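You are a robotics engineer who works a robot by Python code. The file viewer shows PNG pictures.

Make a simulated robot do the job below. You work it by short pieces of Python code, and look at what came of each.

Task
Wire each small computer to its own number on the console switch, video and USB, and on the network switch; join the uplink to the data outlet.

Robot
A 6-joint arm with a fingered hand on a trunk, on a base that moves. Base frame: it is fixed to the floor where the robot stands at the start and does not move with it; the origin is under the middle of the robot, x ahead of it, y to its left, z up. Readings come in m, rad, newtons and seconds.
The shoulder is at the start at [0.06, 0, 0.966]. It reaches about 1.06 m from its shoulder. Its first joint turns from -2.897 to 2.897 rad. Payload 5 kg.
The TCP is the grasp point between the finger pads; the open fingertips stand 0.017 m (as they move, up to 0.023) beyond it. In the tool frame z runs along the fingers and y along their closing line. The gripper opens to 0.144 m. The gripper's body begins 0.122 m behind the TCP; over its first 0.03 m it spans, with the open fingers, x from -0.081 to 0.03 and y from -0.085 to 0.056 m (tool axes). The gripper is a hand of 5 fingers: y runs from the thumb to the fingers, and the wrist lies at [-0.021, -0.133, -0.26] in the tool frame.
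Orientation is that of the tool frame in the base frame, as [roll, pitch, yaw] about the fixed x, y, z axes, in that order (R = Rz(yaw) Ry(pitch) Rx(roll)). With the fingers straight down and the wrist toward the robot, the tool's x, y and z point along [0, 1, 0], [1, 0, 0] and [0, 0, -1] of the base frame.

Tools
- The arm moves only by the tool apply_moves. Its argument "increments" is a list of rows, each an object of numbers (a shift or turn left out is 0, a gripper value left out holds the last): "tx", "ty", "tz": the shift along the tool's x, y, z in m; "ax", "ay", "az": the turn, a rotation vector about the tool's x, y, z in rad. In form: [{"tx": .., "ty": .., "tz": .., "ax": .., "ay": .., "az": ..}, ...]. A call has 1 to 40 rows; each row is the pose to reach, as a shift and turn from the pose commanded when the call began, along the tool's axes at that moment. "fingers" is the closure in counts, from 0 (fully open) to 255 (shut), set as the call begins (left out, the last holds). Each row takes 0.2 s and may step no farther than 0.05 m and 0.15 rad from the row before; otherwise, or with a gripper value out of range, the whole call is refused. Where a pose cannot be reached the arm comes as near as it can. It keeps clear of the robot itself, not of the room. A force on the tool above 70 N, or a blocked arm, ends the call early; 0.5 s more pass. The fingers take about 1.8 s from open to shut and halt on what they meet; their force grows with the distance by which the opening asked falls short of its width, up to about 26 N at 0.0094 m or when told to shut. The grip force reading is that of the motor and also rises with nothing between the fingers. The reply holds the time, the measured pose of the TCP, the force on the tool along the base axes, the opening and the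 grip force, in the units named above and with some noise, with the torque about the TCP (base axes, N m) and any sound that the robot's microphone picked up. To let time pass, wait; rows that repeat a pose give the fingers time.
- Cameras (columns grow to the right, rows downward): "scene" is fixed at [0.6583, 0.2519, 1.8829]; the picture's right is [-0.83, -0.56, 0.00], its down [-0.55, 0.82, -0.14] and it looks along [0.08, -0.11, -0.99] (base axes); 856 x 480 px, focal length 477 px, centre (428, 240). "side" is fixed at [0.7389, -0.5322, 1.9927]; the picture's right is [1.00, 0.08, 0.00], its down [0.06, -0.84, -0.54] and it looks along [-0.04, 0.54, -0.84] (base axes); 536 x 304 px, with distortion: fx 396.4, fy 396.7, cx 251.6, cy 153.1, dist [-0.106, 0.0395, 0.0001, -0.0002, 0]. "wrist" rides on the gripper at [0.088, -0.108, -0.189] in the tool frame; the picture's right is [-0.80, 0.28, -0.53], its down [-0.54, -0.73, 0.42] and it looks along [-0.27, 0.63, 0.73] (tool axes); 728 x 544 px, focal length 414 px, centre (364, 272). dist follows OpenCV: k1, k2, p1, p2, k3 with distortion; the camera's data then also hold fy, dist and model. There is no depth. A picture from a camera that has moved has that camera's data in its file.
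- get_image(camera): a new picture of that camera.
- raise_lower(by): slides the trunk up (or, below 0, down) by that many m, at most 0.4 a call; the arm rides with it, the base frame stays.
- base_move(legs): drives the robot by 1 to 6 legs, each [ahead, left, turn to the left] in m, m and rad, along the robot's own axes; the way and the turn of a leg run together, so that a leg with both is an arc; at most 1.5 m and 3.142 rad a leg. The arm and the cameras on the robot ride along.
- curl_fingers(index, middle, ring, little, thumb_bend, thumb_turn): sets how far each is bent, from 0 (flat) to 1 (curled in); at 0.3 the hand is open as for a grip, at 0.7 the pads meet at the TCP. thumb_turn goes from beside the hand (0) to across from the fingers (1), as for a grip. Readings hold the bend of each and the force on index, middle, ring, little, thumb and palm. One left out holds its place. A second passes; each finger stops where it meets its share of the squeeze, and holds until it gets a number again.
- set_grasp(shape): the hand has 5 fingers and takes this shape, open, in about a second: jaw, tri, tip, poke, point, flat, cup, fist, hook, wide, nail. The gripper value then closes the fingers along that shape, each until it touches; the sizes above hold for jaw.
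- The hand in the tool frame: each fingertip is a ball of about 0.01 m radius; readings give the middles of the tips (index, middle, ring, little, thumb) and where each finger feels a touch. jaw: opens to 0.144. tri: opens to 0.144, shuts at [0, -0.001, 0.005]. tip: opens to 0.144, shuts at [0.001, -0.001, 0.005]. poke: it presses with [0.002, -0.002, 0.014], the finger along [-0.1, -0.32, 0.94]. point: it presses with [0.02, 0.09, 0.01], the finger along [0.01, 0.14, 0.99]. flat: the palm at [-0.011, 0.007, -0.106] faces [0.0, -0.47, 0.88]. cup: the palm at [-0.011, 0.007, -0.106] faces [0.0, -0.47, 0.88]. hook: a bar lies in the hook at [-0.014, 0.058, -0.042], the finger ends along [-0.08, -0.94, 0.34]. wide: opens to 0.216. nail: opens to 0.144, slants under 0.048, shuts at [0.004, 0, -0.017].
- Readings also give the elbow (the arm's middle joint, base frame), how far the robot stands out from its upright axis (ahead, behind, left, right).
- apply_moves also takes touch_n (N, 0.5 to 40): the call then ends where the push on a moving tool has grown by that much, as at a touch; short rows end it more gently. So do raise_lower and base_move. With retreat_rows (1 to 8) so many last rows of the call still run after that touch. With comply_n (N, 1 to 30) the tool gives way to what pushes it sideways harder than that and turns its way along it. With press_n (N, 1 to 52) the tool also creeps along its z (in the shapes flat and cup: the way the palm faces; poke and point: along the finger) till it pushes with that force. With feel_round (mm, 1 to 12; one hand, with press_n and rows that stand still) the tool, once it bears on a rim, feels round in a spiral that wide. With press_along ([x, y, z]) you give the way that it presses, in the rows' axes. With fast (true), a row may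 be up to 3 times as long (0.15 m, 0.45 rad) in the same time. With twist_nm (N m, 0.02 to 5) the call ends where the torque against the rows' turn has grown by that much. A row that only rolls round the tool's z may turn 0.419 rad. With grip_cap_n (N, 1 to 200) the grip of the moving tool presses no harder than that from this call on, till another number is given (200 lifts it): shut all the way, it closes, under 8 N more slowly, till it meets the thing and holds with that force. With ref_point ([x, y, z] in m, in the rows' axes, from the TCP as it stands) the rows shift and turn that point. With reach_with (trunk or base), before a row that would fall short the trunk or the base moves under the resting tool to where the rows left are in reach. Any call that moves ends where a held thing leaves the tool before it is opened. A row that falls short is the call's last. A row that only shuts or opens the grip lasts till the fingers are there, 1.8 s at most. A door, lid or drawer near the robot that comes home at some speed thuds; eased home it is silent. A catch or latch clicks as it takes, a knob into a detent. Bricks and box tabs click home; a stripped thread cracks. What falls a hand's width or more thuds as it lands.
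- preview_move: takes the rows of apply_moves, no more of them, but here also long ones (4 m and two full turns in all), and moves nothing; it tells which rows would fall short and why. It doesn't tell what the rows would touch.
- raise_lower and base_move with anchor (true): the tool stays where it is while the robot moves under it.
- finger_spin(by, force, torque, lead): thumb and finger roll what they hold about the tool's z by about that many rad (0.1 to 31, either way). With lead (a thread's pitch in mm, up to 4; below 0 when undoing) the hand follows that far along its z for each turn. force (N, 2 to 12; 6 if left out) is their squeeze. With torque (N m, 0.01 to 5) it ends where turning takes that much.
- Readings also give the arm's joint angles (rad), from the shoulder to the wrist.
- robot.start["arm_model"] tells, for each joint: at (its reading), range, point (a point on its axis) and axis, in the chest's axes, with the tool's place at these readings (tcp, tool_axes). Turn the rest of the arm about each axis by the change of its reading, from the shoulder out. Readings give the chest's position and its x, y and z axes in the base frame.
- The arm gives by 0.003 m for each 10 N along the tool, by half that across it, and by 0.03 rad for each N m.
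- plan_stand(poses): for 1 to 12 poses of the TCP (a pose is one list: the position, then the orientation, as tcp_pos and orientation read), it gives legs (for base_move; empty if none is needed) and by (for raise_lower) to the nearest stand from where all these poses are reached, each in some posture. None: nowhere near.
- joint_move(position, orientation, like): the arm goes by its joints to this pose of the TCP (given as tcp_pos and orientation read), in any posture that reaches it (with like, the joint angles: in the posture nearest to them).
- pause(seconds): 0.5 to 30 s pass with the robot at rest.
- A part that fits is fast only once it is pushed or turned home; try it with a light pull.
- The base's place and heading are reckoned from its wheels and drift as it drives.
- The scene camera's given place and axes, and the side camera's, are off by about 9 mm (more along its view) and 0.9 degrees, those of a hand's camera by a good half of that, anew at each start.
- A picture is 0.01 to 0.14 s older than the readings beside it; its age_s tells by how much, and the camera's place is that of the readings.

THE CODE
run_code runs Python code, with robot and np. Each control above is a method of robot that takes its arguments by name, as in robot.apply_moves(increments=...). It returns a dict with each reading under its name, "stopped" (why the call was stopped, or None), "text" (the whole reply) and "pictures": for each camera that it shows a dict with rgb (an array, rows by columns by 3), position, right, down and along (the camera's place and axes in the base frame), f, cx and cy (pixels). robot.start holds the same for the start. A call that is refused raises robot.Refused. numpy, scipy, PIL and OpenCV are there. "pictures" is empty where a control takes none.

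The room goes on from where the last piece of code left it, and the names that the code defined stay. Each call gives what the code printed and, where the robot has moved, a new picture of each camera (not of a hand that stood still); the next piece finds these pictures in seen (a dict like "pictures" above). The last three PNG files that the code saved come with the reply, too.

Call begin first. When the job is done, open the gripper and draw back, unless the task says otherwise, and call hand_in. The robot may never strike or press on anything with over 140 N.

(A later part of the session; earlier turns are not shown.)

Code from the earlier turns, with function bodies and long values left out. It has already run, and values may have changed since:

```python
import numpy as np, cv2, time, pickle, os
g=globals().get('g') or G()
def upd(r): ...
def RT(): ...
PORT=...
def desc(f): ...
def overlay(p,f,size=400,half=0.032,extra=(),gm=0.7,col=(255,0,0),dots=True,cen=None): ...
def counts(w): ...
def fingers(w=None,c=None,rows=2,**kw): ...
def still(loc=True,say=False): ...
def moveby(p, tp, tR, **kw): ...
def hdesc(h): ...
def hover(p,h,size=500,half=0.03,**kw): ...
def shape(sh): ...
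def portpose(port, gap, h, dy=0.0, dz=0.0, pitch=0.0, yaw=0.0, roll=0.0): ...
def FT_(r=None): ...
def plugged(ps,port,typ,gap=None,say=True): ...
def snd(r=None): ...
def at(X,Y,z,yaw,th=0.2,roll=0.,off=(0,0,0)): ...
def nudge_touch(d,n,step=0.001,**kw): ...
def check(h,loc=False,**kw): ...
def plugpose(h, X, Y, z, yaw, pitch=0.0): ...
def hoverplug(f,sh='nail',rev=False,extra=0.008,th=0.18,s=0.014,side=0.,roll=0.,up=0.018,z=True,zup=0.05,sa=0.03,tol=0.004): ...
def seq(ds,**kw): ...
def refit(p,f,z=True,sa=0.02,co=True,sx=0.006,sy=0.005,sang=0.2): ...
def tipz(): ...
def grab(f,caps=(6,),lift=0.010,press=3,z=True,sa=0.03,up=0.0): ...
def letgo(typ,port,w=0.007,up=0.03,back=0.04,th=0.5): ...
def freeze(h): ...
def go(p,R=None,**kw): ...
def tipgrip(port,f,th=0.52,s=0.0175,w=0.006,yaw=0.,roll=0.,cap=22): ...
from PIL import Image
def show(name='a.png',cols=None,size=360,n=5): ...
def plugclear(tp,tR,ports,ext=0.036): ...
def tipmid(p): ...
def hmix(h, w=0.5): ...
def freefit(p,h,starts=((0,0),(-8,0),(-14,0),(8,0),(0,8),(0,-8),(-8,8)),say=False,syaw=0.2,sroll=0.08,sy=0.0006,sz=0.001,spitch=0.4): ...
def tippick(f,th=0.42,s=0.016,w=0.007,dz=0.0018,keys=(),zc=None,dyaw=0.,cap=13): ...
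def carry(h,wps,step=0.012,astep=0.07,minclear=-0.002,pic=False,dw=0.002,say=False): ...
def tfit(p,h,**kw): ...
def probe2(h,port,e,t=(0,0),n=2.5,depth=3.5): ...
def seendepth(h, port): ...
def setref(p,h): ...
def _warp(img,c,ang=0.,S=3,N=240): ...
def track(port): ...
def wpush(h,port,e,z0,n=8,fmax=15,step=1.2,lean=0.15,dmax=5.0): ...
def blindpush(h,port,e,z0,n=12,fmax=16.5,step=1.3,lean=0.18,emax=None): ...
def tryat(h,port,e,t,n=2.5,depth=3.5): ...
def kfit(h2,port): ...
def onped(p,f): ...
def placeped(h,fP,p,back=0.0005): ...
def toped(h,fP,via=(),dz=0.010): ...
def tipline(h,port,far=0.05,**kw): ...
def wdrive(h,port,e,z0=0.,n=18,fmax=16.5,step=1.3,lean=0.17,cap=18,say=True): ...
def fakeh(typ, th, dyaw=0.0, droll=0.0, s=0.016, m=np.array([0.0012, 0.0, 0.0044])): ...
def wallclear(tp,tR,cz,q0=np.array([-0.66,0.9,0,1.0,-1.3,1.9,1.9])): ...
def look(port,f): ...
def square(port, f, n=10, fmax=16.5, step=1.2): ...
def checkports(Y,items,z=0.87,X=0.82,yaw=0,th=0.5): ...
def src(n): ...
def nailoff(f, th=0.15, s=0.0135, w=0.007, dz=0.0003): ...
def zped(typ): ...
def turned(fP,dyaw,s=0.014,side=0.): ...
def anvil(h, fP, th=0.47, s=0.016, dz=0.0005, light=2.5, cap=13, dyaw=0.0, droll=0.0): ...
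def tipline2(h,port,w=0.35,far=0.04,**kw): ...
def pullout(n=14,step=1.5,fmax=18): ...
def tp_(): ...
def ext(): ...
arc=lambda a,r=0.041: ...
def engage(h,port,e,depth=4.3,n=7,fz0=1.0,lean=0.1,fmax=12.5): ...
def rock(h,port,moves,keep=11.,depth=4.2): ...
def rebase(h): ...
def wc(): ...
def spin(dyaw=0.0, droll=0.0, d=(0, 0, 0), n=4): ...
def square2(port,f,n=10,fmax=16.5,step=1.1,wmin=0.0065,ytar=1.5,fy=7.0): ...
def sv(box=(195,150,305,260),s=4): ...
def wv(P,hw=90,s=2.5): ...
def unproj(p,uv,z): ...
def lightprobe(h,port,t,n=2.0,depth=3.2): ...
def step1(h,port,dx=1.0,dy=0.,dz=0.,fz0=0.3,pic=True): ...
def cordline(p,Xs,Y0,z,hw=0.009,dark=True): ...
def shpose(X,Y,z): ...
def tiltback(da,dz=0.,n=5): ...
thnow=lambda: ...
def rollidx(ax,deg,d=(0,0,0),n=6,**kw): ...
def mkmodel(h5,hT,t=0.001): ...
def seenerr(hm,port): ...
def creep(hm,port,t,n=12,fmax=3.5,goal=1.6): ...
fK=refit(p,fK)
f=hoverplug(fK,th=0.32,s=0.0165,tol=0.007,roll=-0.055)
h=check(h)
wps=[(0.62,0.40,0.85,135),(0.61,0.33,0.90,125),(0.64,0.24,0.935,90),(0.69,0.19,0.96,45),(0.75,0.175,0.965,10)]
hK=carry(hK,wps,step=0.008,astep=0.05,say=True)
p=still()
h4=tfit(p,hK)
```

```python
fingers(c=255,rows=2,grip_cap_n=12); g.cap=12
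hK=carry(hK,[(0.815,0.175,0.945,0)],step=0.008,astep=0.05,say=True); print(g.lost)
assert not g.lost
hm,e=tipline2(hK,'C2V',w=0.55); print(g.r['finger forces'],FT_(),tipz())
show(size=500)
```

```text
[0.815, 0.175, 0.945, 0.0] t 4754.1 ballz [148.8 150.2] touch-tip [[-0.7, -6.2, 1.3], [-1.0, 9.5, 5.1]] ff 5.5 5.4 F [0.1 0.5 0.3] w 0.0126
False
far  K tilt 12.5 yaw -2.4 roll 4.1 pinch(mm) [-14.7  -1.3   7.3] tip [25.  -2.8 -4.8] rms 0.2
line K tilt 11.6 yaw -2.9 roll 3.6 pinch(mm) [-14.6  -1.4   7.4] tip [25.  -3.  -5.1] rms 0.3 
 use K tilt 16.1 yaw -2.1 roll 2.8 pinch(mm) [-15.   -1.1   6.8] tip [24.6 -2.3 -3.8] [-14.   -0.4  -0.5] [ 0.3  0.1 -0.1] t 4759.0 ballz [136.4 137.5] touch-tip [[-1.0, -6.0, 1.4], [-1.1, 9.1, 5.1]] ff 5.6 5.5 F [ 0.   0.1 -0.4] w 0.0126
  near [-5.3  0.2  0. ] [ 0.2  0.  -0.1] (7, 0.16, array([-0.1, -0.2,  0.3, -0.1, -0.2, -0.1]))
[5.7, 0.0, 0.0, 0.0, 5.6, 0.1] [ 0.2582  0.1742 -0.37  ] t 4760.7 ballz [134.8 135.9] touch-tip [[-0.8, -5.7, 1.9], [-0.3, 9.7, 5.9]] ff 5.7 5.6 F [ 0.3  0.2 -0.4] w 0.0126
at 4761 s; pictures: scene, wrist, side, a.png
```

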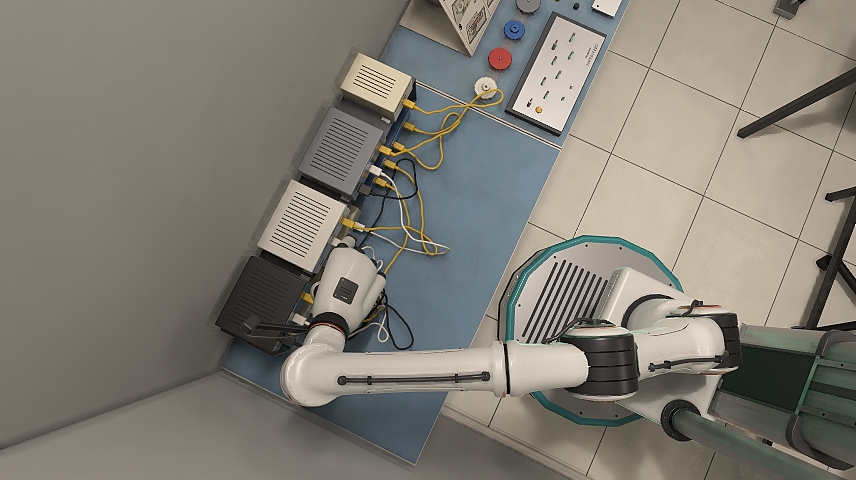

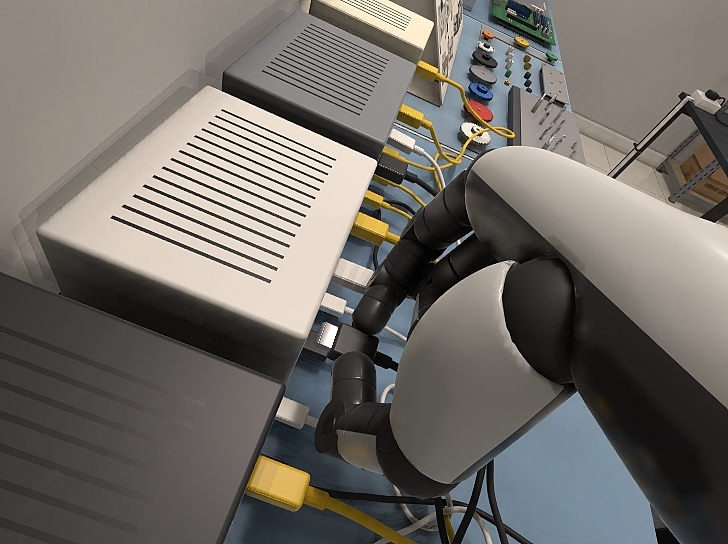

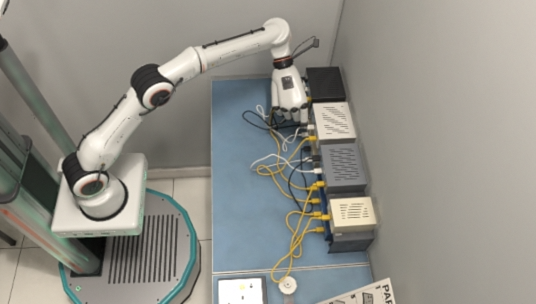

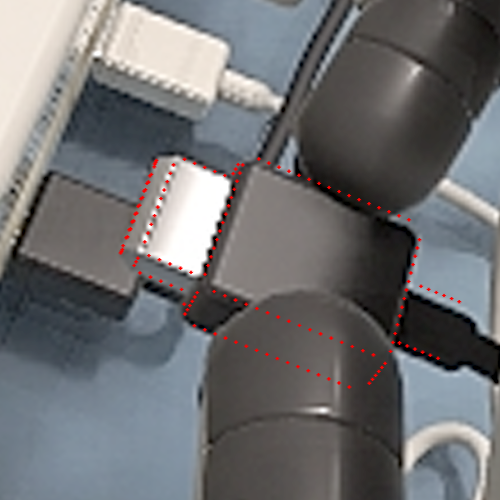

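```python
seq([(-3,0,0),(-6,0,0),(-6,0,0),(-6,0,0)])
p=still(); h1=freefit(p,hK,starts=((0,0),(0,-6),(-3,-6)),syaw=0.06,sroll=0.04,sz=0.0008,spitch=0.3,say=True); h1['h0']=hK['h0']; hm=hmix(h1,0.28); hm['h0']=hK['h0']; print(hdesc(hm)[:85]); setref(p,hm); g.ims=[hover(p,hm)]
print(plugclear(*portpose('C2V',-0.005,hm),['C2U','C1L']))
moveby(p,*portpose('C2V',0.004,hm),step=0.004,astep=0.03,minclear=-0.012,touch_n=4,say=False); upd(robot.pause(seconds=0.5)); print(tipz())
es=creep(hm,'C2V',(0,0.2),fmax=3.0); g.ims.append(hover(g.lastp,hm)); print(tipz()); show(size=500)
```

```text
(0, 0) K tilt 10.4 yaw -3.5 roll 4.8 pinch(mm) [-14.5  -1.4   7.1] tip [25.2 -3.4 -5.9] r rms 0.30 edge 50 q 19.2
    (0, -6) K tilt 10.8 yaw -3.5 roll 2.7 pinch(mm) [-14.4  -1.5   7.5] tip [25.  -3.3 -5.3] r rms 0.30 edge 51 q 20.1
    (-3, -6) K tilt 10.7 yaw -3.4 roll 4.6 pinch(mm) [-14.5  -1.4   7.2] tip [25.1 -3.4 -5.7] r rms 0.30 edge 51 q 19.6
K tilt 13.2 yaw -3.0 roll 2.5 pinch(mm) [-14.6  -1.3   7.2] tip [24.7 -2.9 -4.6] rms 
(0.0, 0.66, (np.float64(0.0126), 'hand(0.007, 0.06, -0.055)', 'dev'), {'C2U': (np.float64(0.0003), 'hand(0.003, 0.044, -0.025)'), 'C1L': (np.float64(0.003), 'hand(0.003, -0.054, -0.025)')})
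t 4763.4 ballz [136.3 137.8] touch-tip [[-1.1, -5.9, 2.0], [-0.6, 9.2, 5.4]] ff 5.7 5.6 F [-0.2 -0.1 -0.4] w 0.0126
   [-4.1  0.2  0.2] model [-4.1  0.2  0.2] turn 0 m 0.95 F [-0.2 -0.1 -0.4] 5.7
   [-2.8  0.3  0.2] model [-2.8  0.3  0.2] turn 0 m 0.95 F [-0.5  0.3  0.5] 6.3
   [-1.1 -0.3  0.7] model [-1.1 -0.3  0.7] turn 0 m 0.95 F [-0.6  0.7  0.8] 7.3
   [-0.8 -0.5 -0.2] model [-0.8 -0.5 -0.2] turn 0 m 0.95 F [-1.3  0.8  1.3] 7.7
   [ 0.4 -0.4  0. ] model [ 0.5 -0.5  0. ] turn 1 m 0.89 F [-2.   0.1  1.2] 9.6
   [ 0.9 -0.  -0.2] model [ 1.   0.  -0.2] turn 1 m 0.89 F [-3.  -0.9  1.5] 12.5
   [1.5 0.2 0. ] model [1.9 0.1 0. ] turn 0 m 0.88 F [-3.  -0.9  0.4] 11.1
   [ 1.8  0.5 -0.1] model [ 2.5  0.2 -0.1] turn 0 m 0.88 F [-4.7 -0.8  1.2] 11.7
t 4770.3 ballz [136.4 137.9] touch-tip [[-1.1, -6.7, 3.5], [-2.2, 7.9, 7.2]] ff 11.7 10.5 F [-4.7 -0.8  1.2] w 0.0119
at 4770 s; pictures: scene, wrist, side, a.png
```

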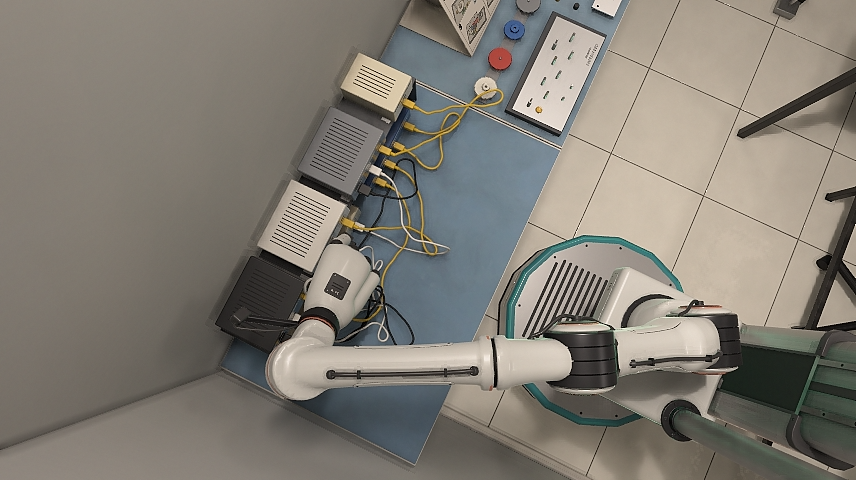

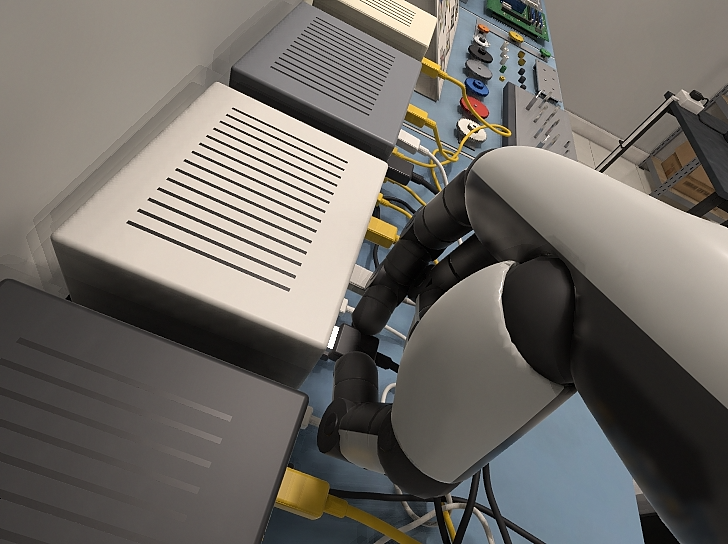

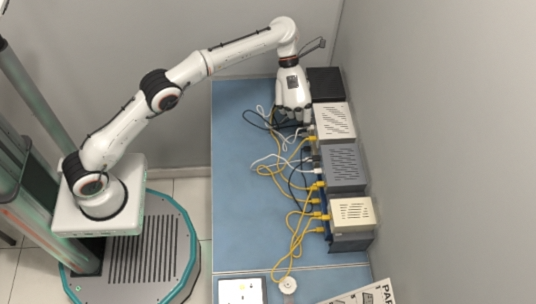

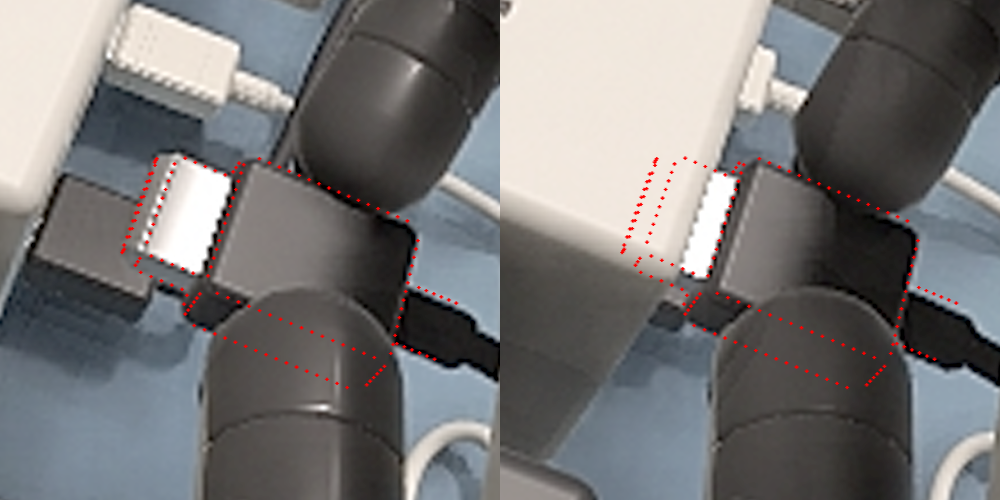

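```python
fingers(c=255,rows=2,grip_cap_n=16); g.cap=16
for k in range(5):
    e,e2,sc=step1(hm,'C2V',1.2,fz0=2.2,pic=(k in (2,4))); print('    ',tipz()[20:])
    if FT_()[0]<-12.5 or sc<0.72 or e2[0]>5 or g.r['width']<0.0095: break
g.ims.append(hover(g.lastp,hm)); show(size=500)
```

```text
push [2.8 0.6 0. ] F [-7.6 -0.3  1.1] T [-0.04 -0.06  0.  ] ff 16.1 w 0.0118 | seen [1.9 0.9 0.1] turn 0 m 0.86 
     8 137.9] touch-tip [[-2.5, -7.6, 5.4], [-2.6, 8.7, 8.7]] ff 16.1 14.4 F [-7.6 -0.3  1.1] w 0.0118
  push [3.8 0.3 0.1] F [-9.2 -1.4  1.8] T [ 0.   -0.13 -0.02] ff 16.1 w 0.0119 | seen [2.4 0.4 0.4] turn 0 m 0.85 
     6 137.7] touch-tip [[-2.5, -8.1, 5.4], [-2.0, 9.1, 8.7]] ff 16.1 14.4 F [-9.2 -1.4  1.8] w 0.0119
  push [4.5 0.4 0.2] F [-10.   -2.    1.2] T [ 0.02 -0.12 -0.03] ff 16.2 w 0.0118 | seen [2.9 0.4 0.5] turn 0 m 0.85 
     3 138.1] touch-tip [[-2.8, -8.2, 4.3], [-3.9, 8.2, 7.9]] ff 16.2 14.2 F [-10.   -2.    1.2] w 0.0118
  push [5.5 0.  0.4] F [-10.2  -0.9   1.4] T [ 0.06 -0.16  0.01] ff 15.2 w 0.0118 | seen [3.4 0.6 0.5] turn -1 m 0.77 
     7 138.5] touch-tip [[-3.3, -7.8, 5.2], [-3.8, 7.4, 7.6]] ff 15.2 15.0 F [-10.2  -0.9   1.4] w 0.0118
  push [ 6.3 -0.2  0.3] F [-11.2  -0.3   2.4] T [ 0.04 -0.14  0.02] ff 15.0 w 0.0122 | seen [3.9 1.  0. ] turn -2 m 0.70 
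     5 137.8] touch-tip [[-2.7, -7.9, 5.5], [-2.9, 7.9, 8.5]] ff 15.0 15.2 F [-11.2  -0.3   2.4] w 0.0122
at 4775 s; pictures: scene, wrist, side, a.png
```

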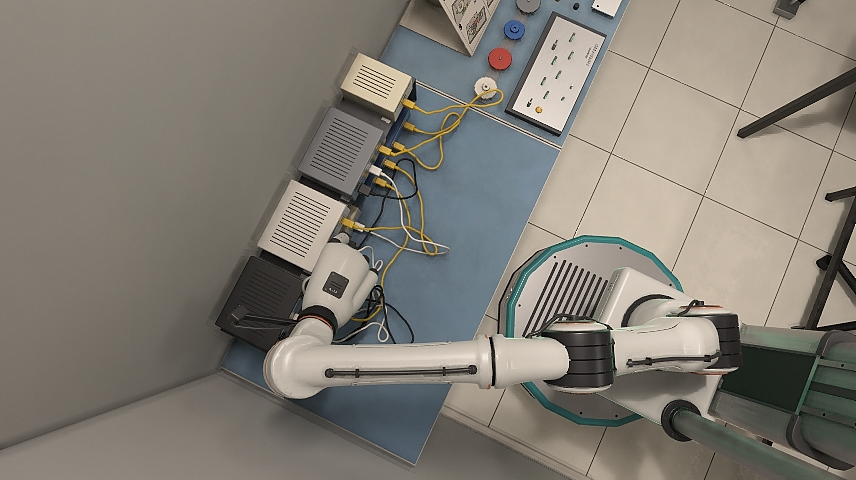

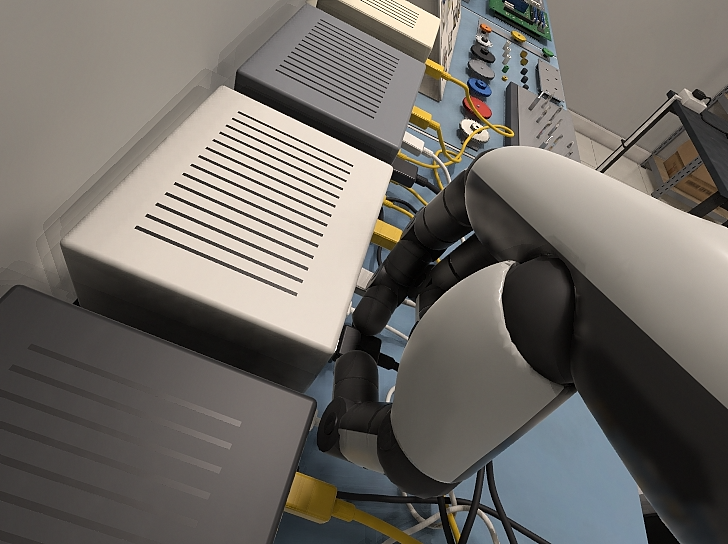

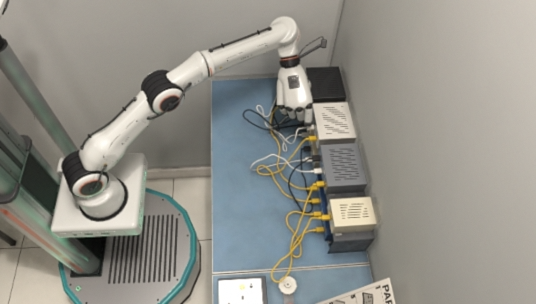

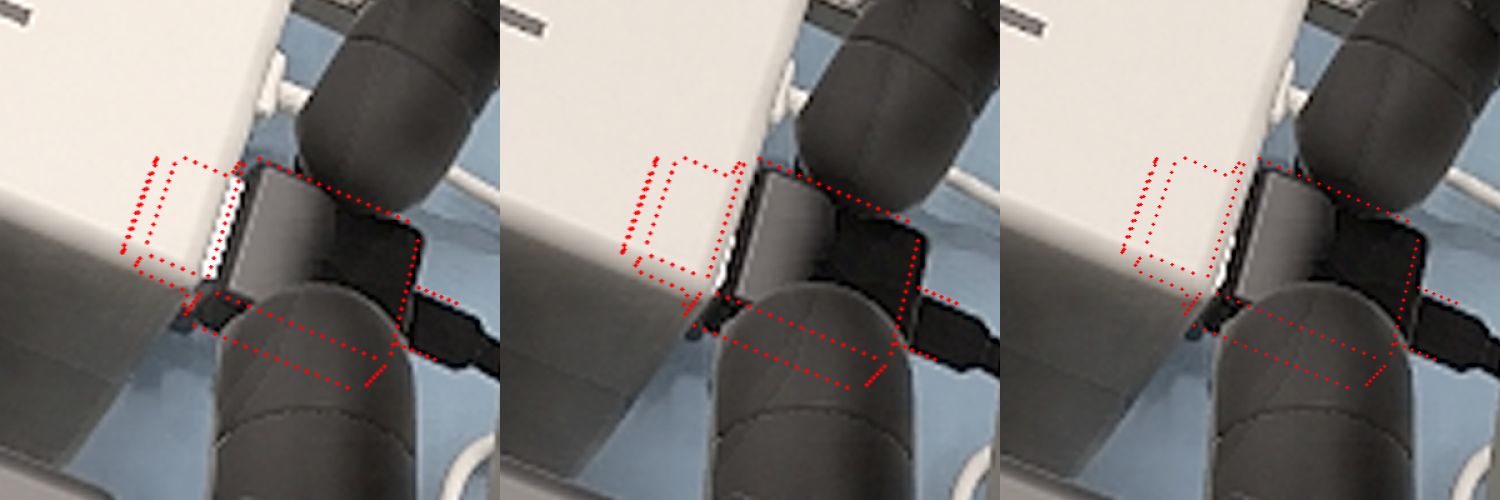

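```python
for k in range(2):
    e,e2,sc=step1(hm,'C2V',1.2,fz0=2.2,pic=False); print('    ',tipz()[20:])
    if FT_()[0]<-13.5 or g.r['width']<0.0095: break
g.ims.append(hover(g.lastp,hm))
for k in range(5):
    F=FT_()
    if F[0]>-2.5: break
    seq([(F[0]/2.8,0,0)]*3); print(tipz())
fingers(0.0196+0.003,rows=3,grip_cap_n=200); print(tipz())
p=still(); f=plugged(p,'C2V','K',gap=0.0045); g.ims.append(overlay(p,f,500,0.035)); show(size=500)
```

```text
push [8.4 0.1 0.2] F [-9.  -0.   3.5] T [-0.01 -0.12 -0.02] ff 15.9 w 0.0121 | seen [13.2 -1.3  0. ] turn 12 m 0.54 
     9 138.2] touch-tip [[-3.7, -8.0, 6.8], [-3.2, 8.1, 9.4]] ff 15.9 16.0 F [-9.  -0.   3.5] w 0.0121
  push [9.5 0.1 0.2] F [-9.3  0.4  3.4] T [-0.02 -0.07  0.03] ff 15.3 w 0.0121 | seen [14.3 -1.2 -0. ] turn 12 m 0.55 
     2 137.5] touch-tip [[-4.3, -7.8, 5.8], [-1.8, 8.2, 8.4]] ff 15.3 15.4 F [-9.3  0.4  3.4] w 0.0121
t 4777.8 ballz [137.6 139.3] touch-tip [[-4.0, -7.8, 7.0], [-3.1, 7.6, 10.7]] ff 13.5 15.5 F [-0.5  2.4  3. ] w 0.0115
t 4780.6 ballz [139.1 138.3] touch-tip [None, None] ff 0.0 0.0 F [-0.3 -0.1  0.9] w 0.024
C2V gap 3.9 mm off [0.2 0.1] ypr [-1.  -0.4  7.1] rms 0.39
at 4781 s; pictures: scene, wrist, side, a.png
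```

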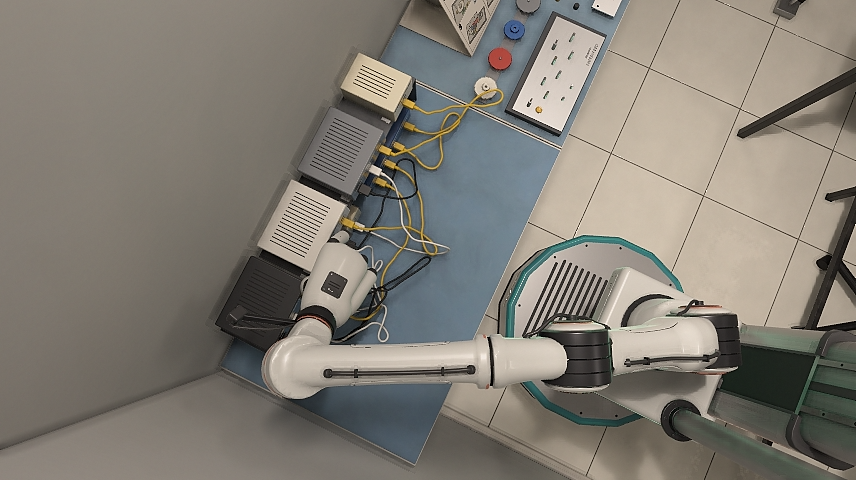

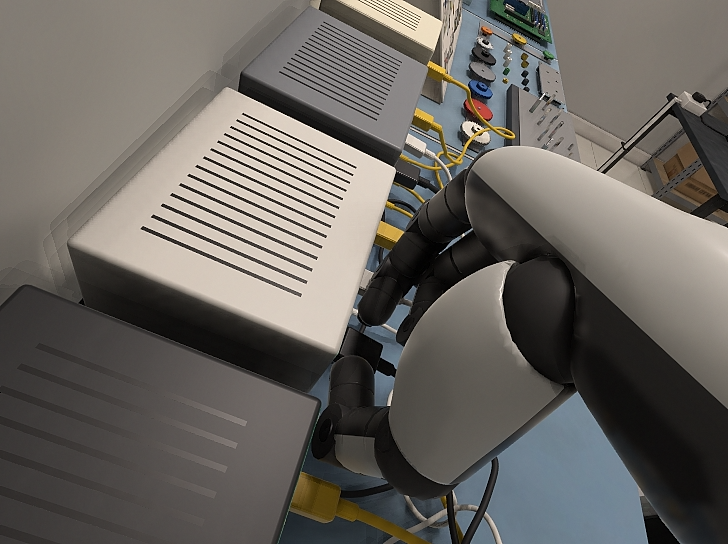

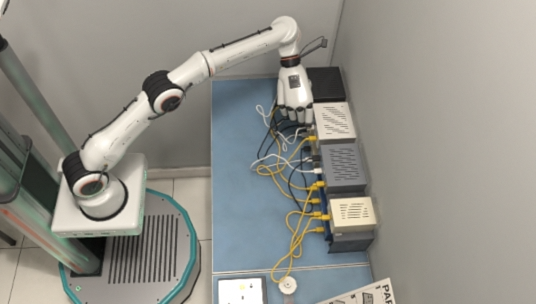

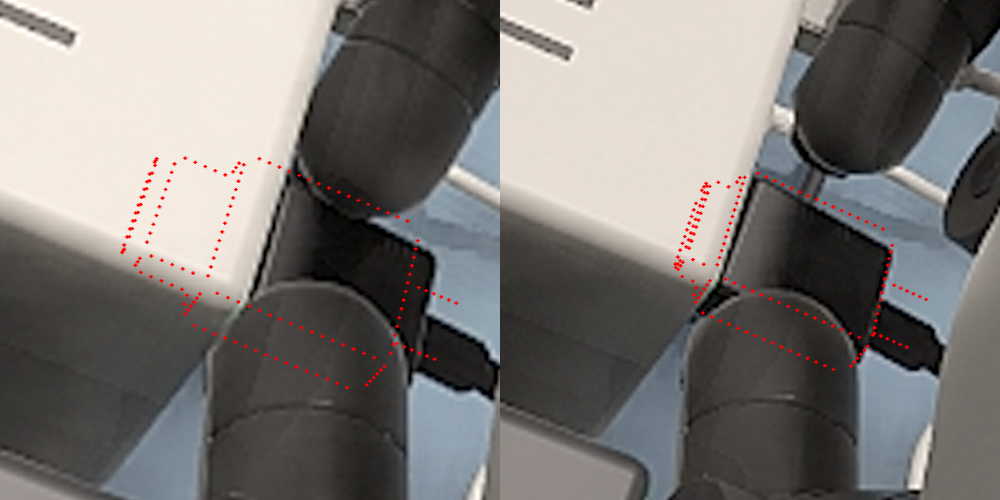

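```python
seq([(0,0,1.0)]*2,fingers=counts(0.028)); 
go(g.p+RT()@[-0.003,0,0.03],step=0.006,minclear=-0.02,say=False,hold=0)
go(g.p+RT()@[-0.04,0,0.015],step=0.01,minclear=-0.02,say=False,hold=0); shape('tip')
y,z=PORT['C2V']; go(*at(0.845,y+0.012,z+0.034,0,th=0.5),step=0.01,minclear=0.0,say=False); p=still(); print(src('plugged'))
f=plugged(p,'C2V','K',gap=0.005); g.ims.append(overlay(p,f,500,0.035)); g.ims.append(overlay(p,f,500,0.035,dots=False)); show(size=500)
```

```text
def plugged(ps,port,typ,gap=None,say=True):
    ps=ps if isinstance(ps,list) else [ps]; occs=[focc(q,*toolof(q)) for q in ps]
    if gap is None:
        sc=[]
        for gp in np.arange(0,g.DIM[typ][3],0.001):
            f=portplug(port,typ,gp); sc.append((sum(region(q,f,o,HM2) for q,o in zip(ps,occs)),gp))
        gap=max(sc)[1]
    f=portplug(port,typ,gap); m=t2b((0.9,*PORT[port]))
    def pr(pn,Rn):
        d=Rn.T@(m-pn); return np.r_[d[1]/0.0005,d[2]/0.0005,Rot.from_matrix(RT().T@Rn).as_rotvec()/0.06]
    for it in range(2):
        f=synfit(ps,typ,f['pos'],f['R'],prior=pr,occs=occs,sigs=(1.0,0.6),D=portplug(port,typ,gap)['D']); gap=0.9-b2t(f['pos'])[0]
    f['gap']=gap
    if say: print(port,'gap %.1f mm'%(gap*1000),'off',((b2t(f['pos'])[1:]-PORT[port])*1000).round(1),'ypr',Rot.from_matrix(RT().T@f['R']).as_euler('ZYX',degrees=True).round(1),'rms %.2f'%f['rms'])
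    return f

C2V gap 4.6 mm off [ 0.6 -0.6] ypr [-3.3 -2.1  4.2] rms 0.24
at 4789 s; pictures: scene, wrist, side, a.png
```

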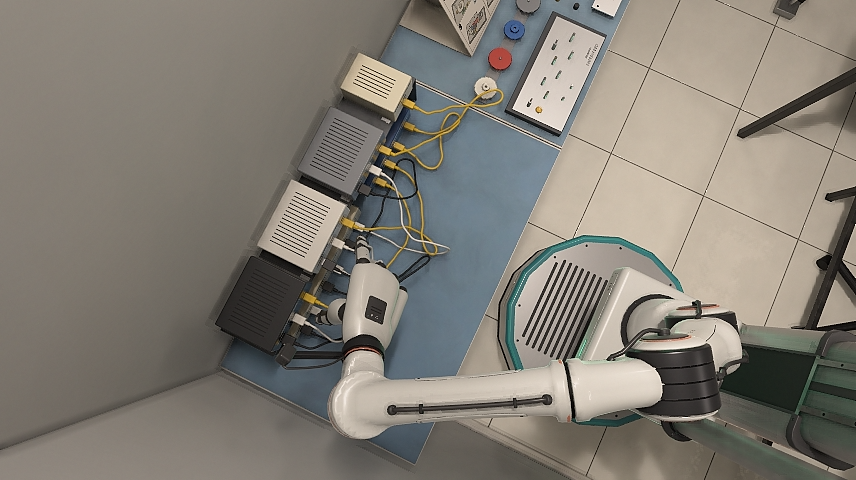

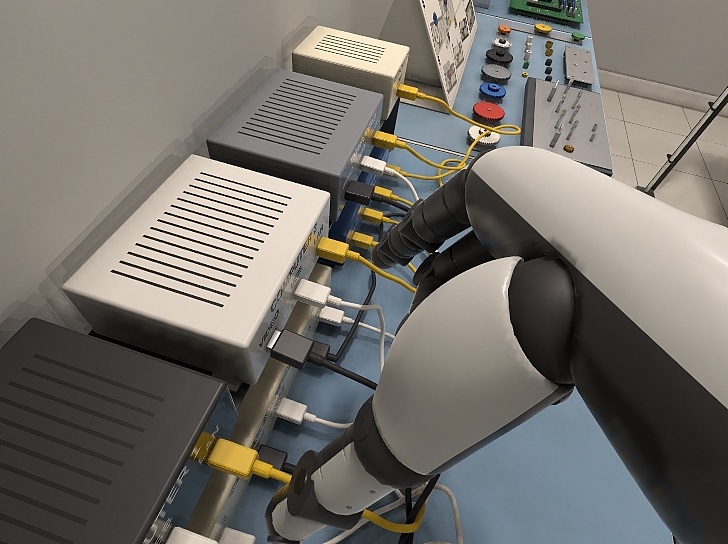

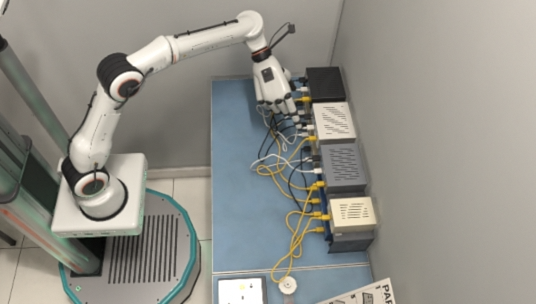

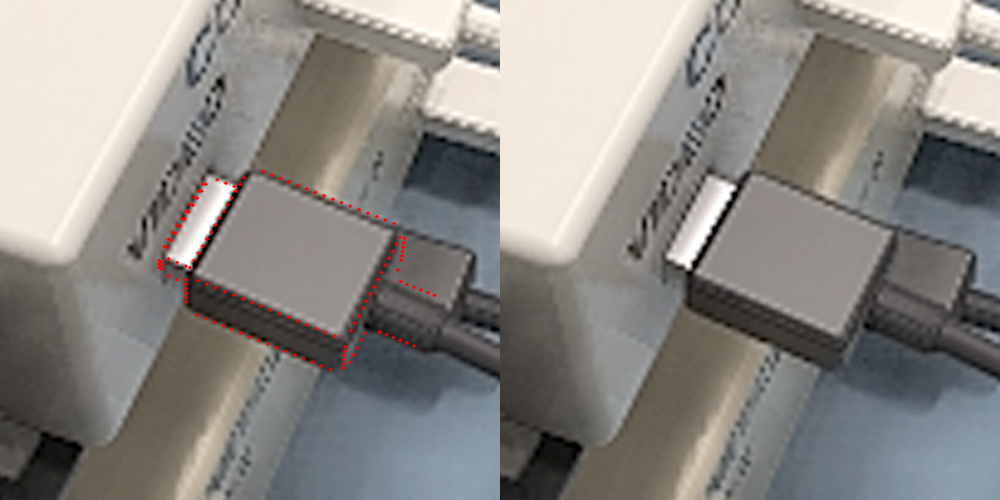

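```python
go(g.p+[0,0,0.012],say=False,minclear=-0.01)
f=tipgrip('C2V',f,cap=20); f=look('C2V',f); g.ims.append(overlay(g.lastp,f,400,0.035)); show(size=400)
```

```text
pinch err [ 1.1  0.8 -1. ] F [-0.1 -0.2  0. ] [0.0, 0.0, 0.1, 0.0, 0.1, 0.0]
  pinch err [-0.4 -0.4  0.6] F [-0.  -0.1  0.4] [0.1, 0.0, 0.0, 0.0, 0.0, 0.0]
C2V gap 4.5 mm off [ 0.4 -0.6] ypr [-2.  -4.5  8.1] rms 0.22
  shut t 4807.0 ballz [130.3 132.1] touch-tip [[-0.8, -6.9, -0.1], [0.5, 7.6, 0.3]] ff 20.4 20.3 F [2.3 0.1 0.4] w 0.0111
   gap 4.7 ypr [-0. -0.  2.] F [2.3 0.1 0.4] Tz 0.06 20.4 20.3
at 4807 s; pictures: scene, wrist, side, a.png
```

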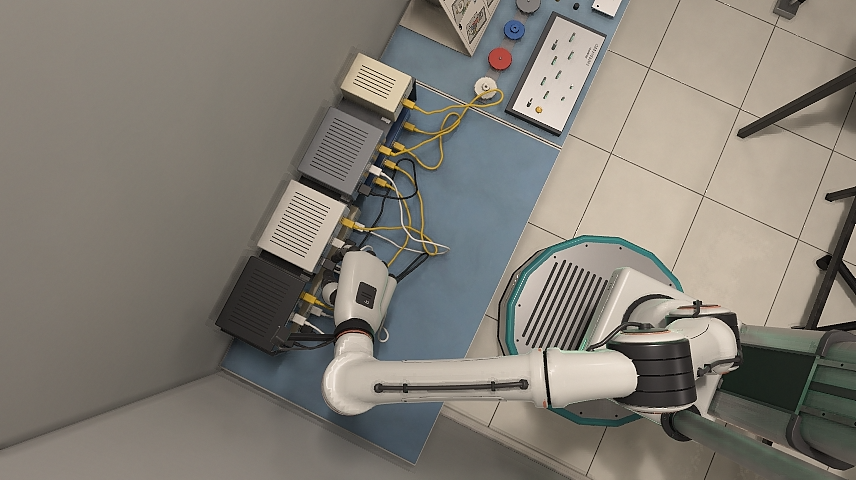

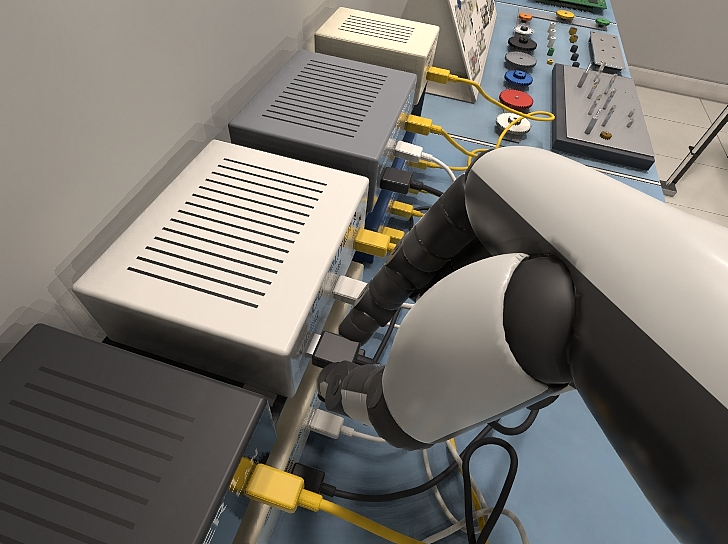

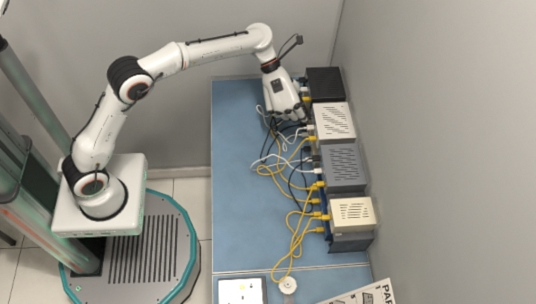

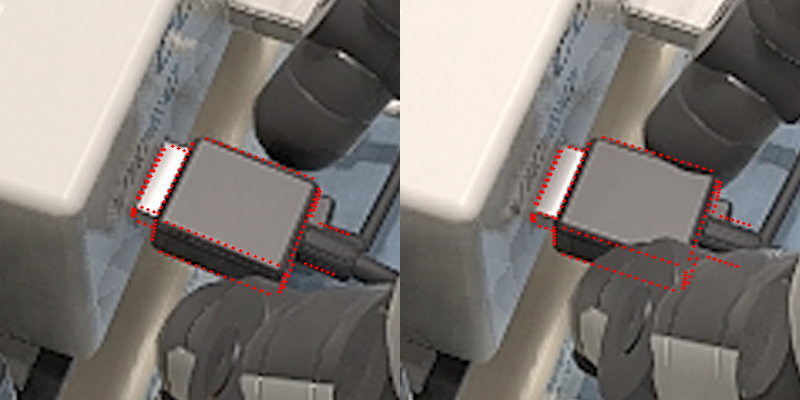

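```python
snapd=False
for k in range(16):
    F=FT_(); yw=f['ypr'][0]; dy=float(np.clip(0.22*yw+(F[1]-0.2*F[0])*0.15,-0.7,0.7))
    seq([(1.2,dy,float(np.clip(F[2]*0.3,-0.6,0.6)))]*4); s=snd(); snapd|=any('snap' in x for x in s)
    if snapd: f['gap']=0.0005
    f=look('C2V',f); F=FT_()
    if F[0]<-(16.3 if snapd else 19): break
print(snapd,tipz()); g.ims.append(overlay(g.lastp,f,400,0.035)); show(size=400)
```

```text
gap 4.9 ypr [-0.  1.  2.] F [-0.3  0.4  0.5] Tz 0.00 20.3 21.1 
   gap 5.3 ypr [1. 3. 1.] F [-4.3  0.6  1. ] Tz -0.03 20.5 21.1 
   gap 5.3 ypr [0. 4. 1.] F [-7.  -0.8  0.4] Tz -0.01 21.0 20.2 
   gap 5.6 ypr [0. 6. 0.] F [-10.4  -1.3   0.4] Tz -0.06 20.9 19.8 
   gap 5.3 ypr [0. 6. 1.] F [-13.2  -1.3   0.3] Tz -0.01 20.8 19.5 
   gap 1.5 ypr [-1.  0.  2.] F [-11.   -1.4   0.1] Tz -0.02 20.7 19.2 ['heard: snap']
   gap 0.8 ypr [0. 1. 2.] F [-11.2  -0.9   0.4] Tz 0.00 20.6 19.4 
   gap 0.7 ypr [0. 0. 2.] F [-14.3  -2.3   1.2] Tz -0.07 21.5 19.1 
   gap 0.5 ypr [0. 1. 2.] F [-16.7  -2.1   0.4] Tz -0.06 21.3 19.2 
True t 4815.6 ballz [131.7 133.2] touch-tip [[-0.2, -6.3, -0.4], [0.9, 8.4, 0.5]] ff 21.3 19.2 F [-16.7  -2.1   0.4] w 0.0112
at 4816 s; pictures: scene, wrist, side, a.png
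```

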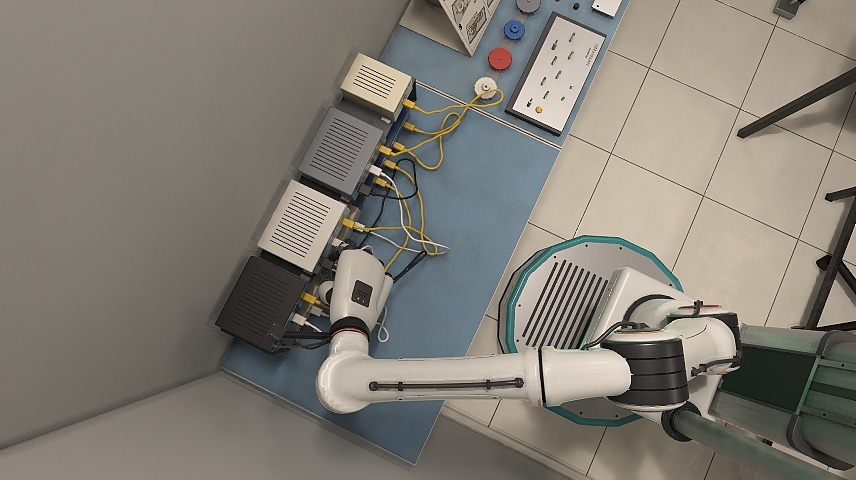

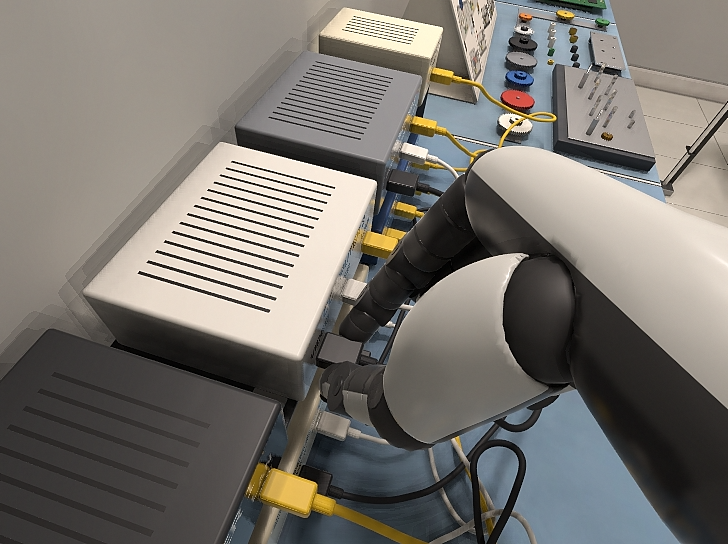

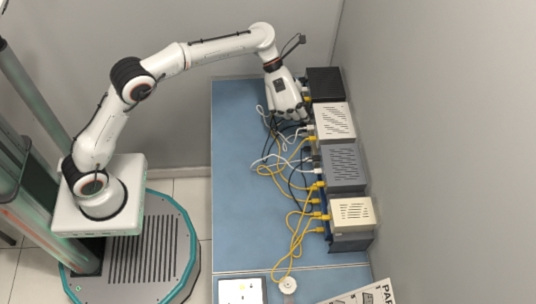

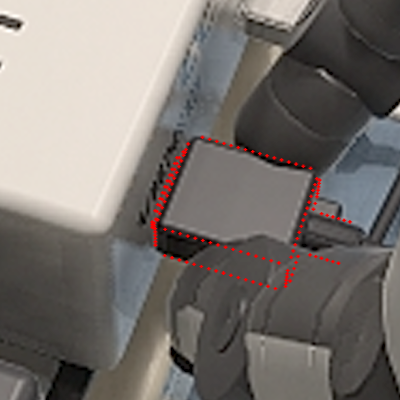

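```python
letgo('K','C2V',w=0.007)
y,z=PORT['C2V']; go(*at(0.845,y+0.012,z+0.038,0,th=0.5),step=0.01,minclear=0.0,say=False); p=still()
for port,typ in (('C2V','K'),('C2U','W'),('C1L','Y')):
    ff=plugged(p,port,typ,gap=0.0002); g.ims.append(overlay(p,ff,500,0.03,dots=False))
show(size=500); print(src('checkports'))
```

```text
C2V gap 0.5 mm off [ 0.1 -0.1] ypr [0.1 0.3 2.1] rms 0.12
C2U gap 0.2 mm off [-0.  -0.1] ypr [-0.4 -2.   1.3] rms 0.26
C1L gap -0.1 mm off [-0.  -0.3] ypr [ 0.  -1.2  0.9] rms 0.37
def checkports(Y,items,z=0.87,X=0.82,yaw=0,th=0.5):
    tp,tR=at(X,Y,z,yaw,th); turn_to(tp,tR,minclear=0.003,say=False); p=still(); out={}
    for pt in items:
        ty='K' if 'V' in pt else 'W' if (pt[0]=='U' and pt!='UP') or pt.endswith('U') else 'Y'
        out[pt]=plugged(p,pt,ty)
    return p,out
at 4822 s; pictures: scene, wrist, side, a.png
```

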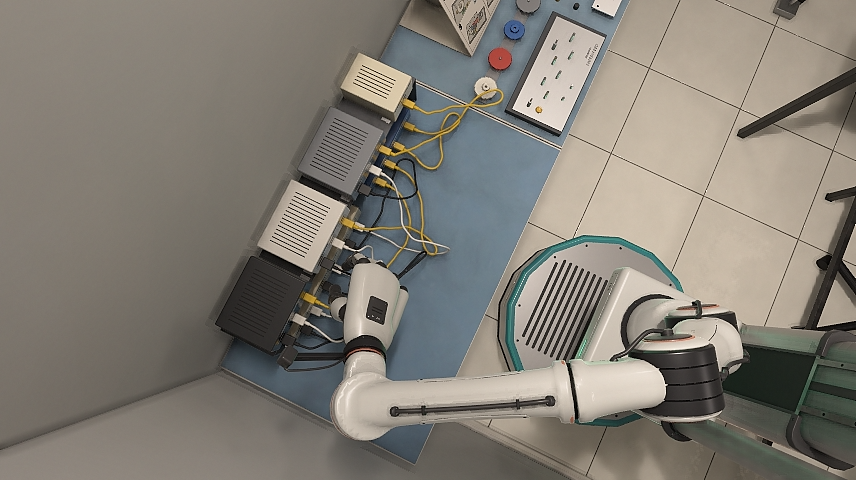

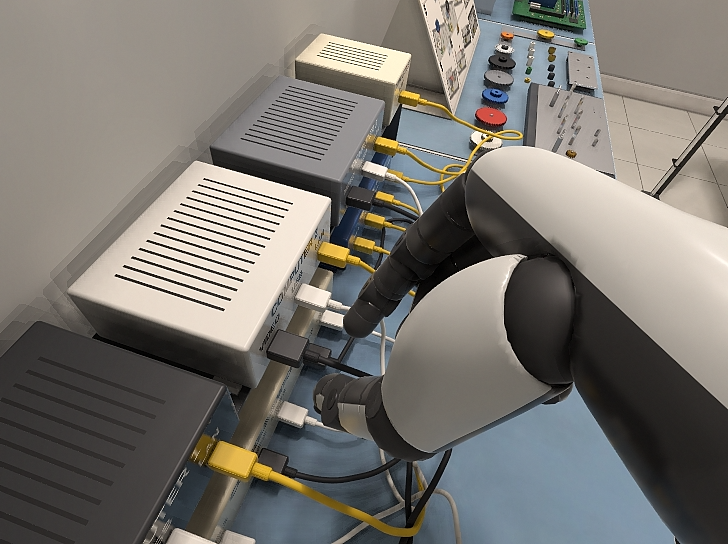

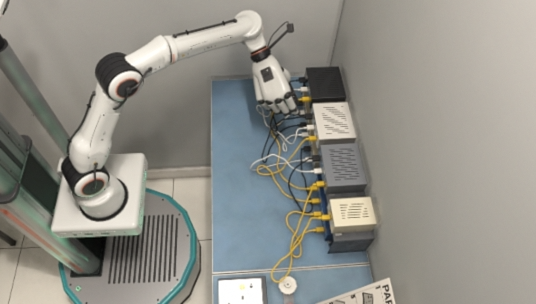

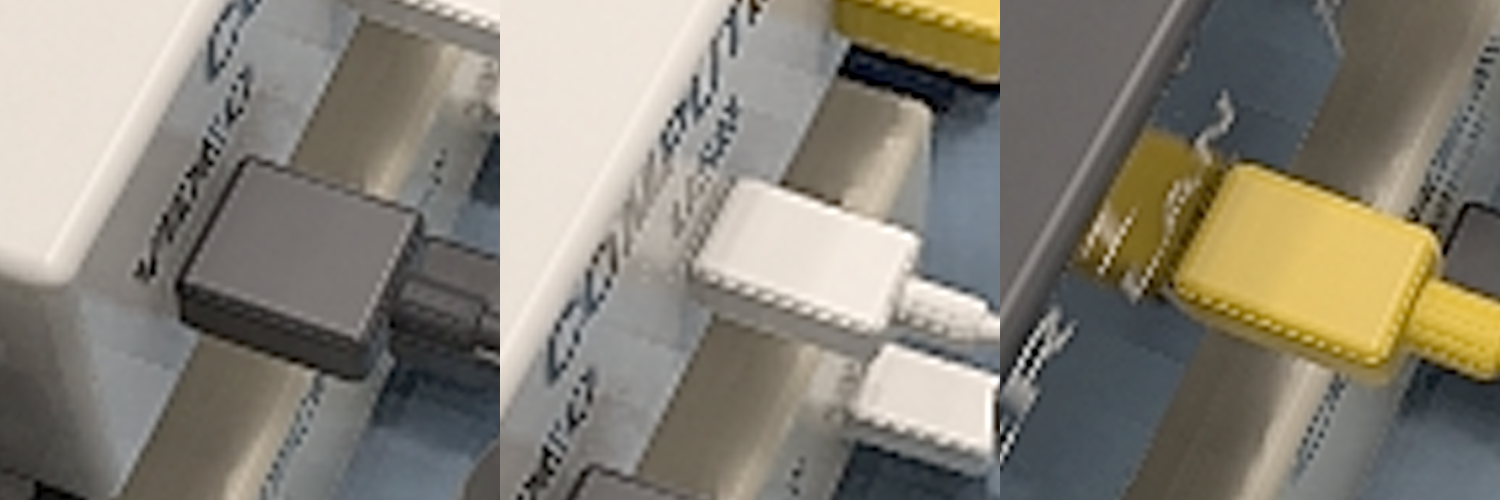

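```python
def typof(pt): return 'K' if 'V' in pt else 'W' if (pt[0]=='U' and pt!='UP') or pt.endswith('U') else 'Y'
res={}; pics={}
go(g.p+RT()@[-0.015,0,0.015],say=False,minclear=-0.01)
views=[((0.835,0.322,0.98,12,0.55),['C1V','C1U','C1L','V1','U1','V2']),((0.825,0.23,0.98,0,0.5),['C1L','C2V','U1','V2','U2','V3']),((0.825,0.12,0.98,0,0.5),['C2V','C2U','C2L','U2','V3','U3']),((0.825,0.0,0.98,0,0.5),['C3V','C3U','C3L','U3','L1','L2']),((0.825,-0.10,0.98,0,0.5),['C3L','OUT','L2','L3','UP'])]
for v,ports in views:
    go(*at(*v),step=0.015,minclear=0.003,say=False); p=still(); print(v,p.get('loc',[0,0])[:2],FT_().round(1))
    for pt in ports:
        try: ff=plugged(p,pt,typof(pt),gap=0.0003,say=False)
        except Exception as ex: print(pt,'ERR',ex); continue
        res.setdefault(pt,[]).append((round(ff['gap']*1000,1),round(ff['rms'],2))); pics.setdefault(pt,[]).append(overlay(p,ff,300,0.025,dots=False))
for k,v in res.items(): print(k,[(float(a),float(b)) for a,b in v])
def sheet(keys,name):
    ims=[]
    for k in keys:
        for im in pics[k]:
            im=im.copy(); cv2.putText(im,k,(5,22),0,0.7,(255,0,0),2); ims.append(im)
    while len(ims)%5: ims.append(np.zeros_like(ims[0]))
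    Image.fromarray(np.vstack([np.hstack(ims[i:i+5]) for i in range(0,len(ims),5)])).save(name)
sheet([k for k in pics if k[0]=='C' or k=='OUT'],'a.png'); sheet([k for k in pics if not(k[0]=='C' or k=='OUT')],'b.png')
```

```text
(0.835, 0.322, 0.98, 12, 0.55) (14, 0.43) [-0.3  0.3 -0.4]
(0.825, 0.23, 0.98, 0, 0.5) (11, 0.29) [ 0.1 -0.3 -0.4]
(0.825, 0.12, 0.98, 0, 0.5) (11, 0.31) [-0.  -0.   0.2]
(0.825, 0.0, 0.98, 0, 0.5) (9, 0.48) [-0.1 -0.1  0. ]
(0.825, -0.1, 0.98, 0, 0.5) (10, 0.22) [ 0.1 -0.2 -0.3]
C1V [(0.4, 0.12999999523162842)]
C1U [(-0.3, 0.20999999344348907)]
C1L [(0.3, 0.36000001430511475), (-0.0, 0.3400000035762787)]
V1 [(0.7, 0.09000000357627869)]
U1 [(0.8, 0.12999999523162842), (-0.1, 0.4699999988079071)]
V2 [(0.6, 0.3700000047683716), (1.3, 1.1299999952316284)]
C2V [(0.4, 0.12999999523162842), (0.2, 0.12999999523162842)]
U2 [(-0.1, 0.2199999988079071), (0.2, 0.2199999988079071)]
V3 [(0.3, 0.20999999344348907), (0.4, 0.11999999731779099)]
C2U [(0.3, 0.23999999463558197)]
C2L [(0.3, 0.4000000059604645)]
U3 [(0.5, 0.46000000834465027), (0.0, 1.7400000095367432)]
C3V [(-0.4, 0.14000000059604645)]
C3U [(0.2, 0.30000001192092896)]
C3L [(0.6, 0.47999998927116394), (0.4, 0.3799999952316284)]
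L1 [(0.1, 0.8999999761581421)]
L2 [(0.0, 1.059999942779541), (0.1, 0.3799999952316284)]
OUT [(0.5, 0.49000000953674316)]
L3 [(1.1, 0.8999999761581421)]
UP [(0.6, 0.4099999964237213)]
at 4837 s; pictures: scene, wrist, side, a.png, b.png
```

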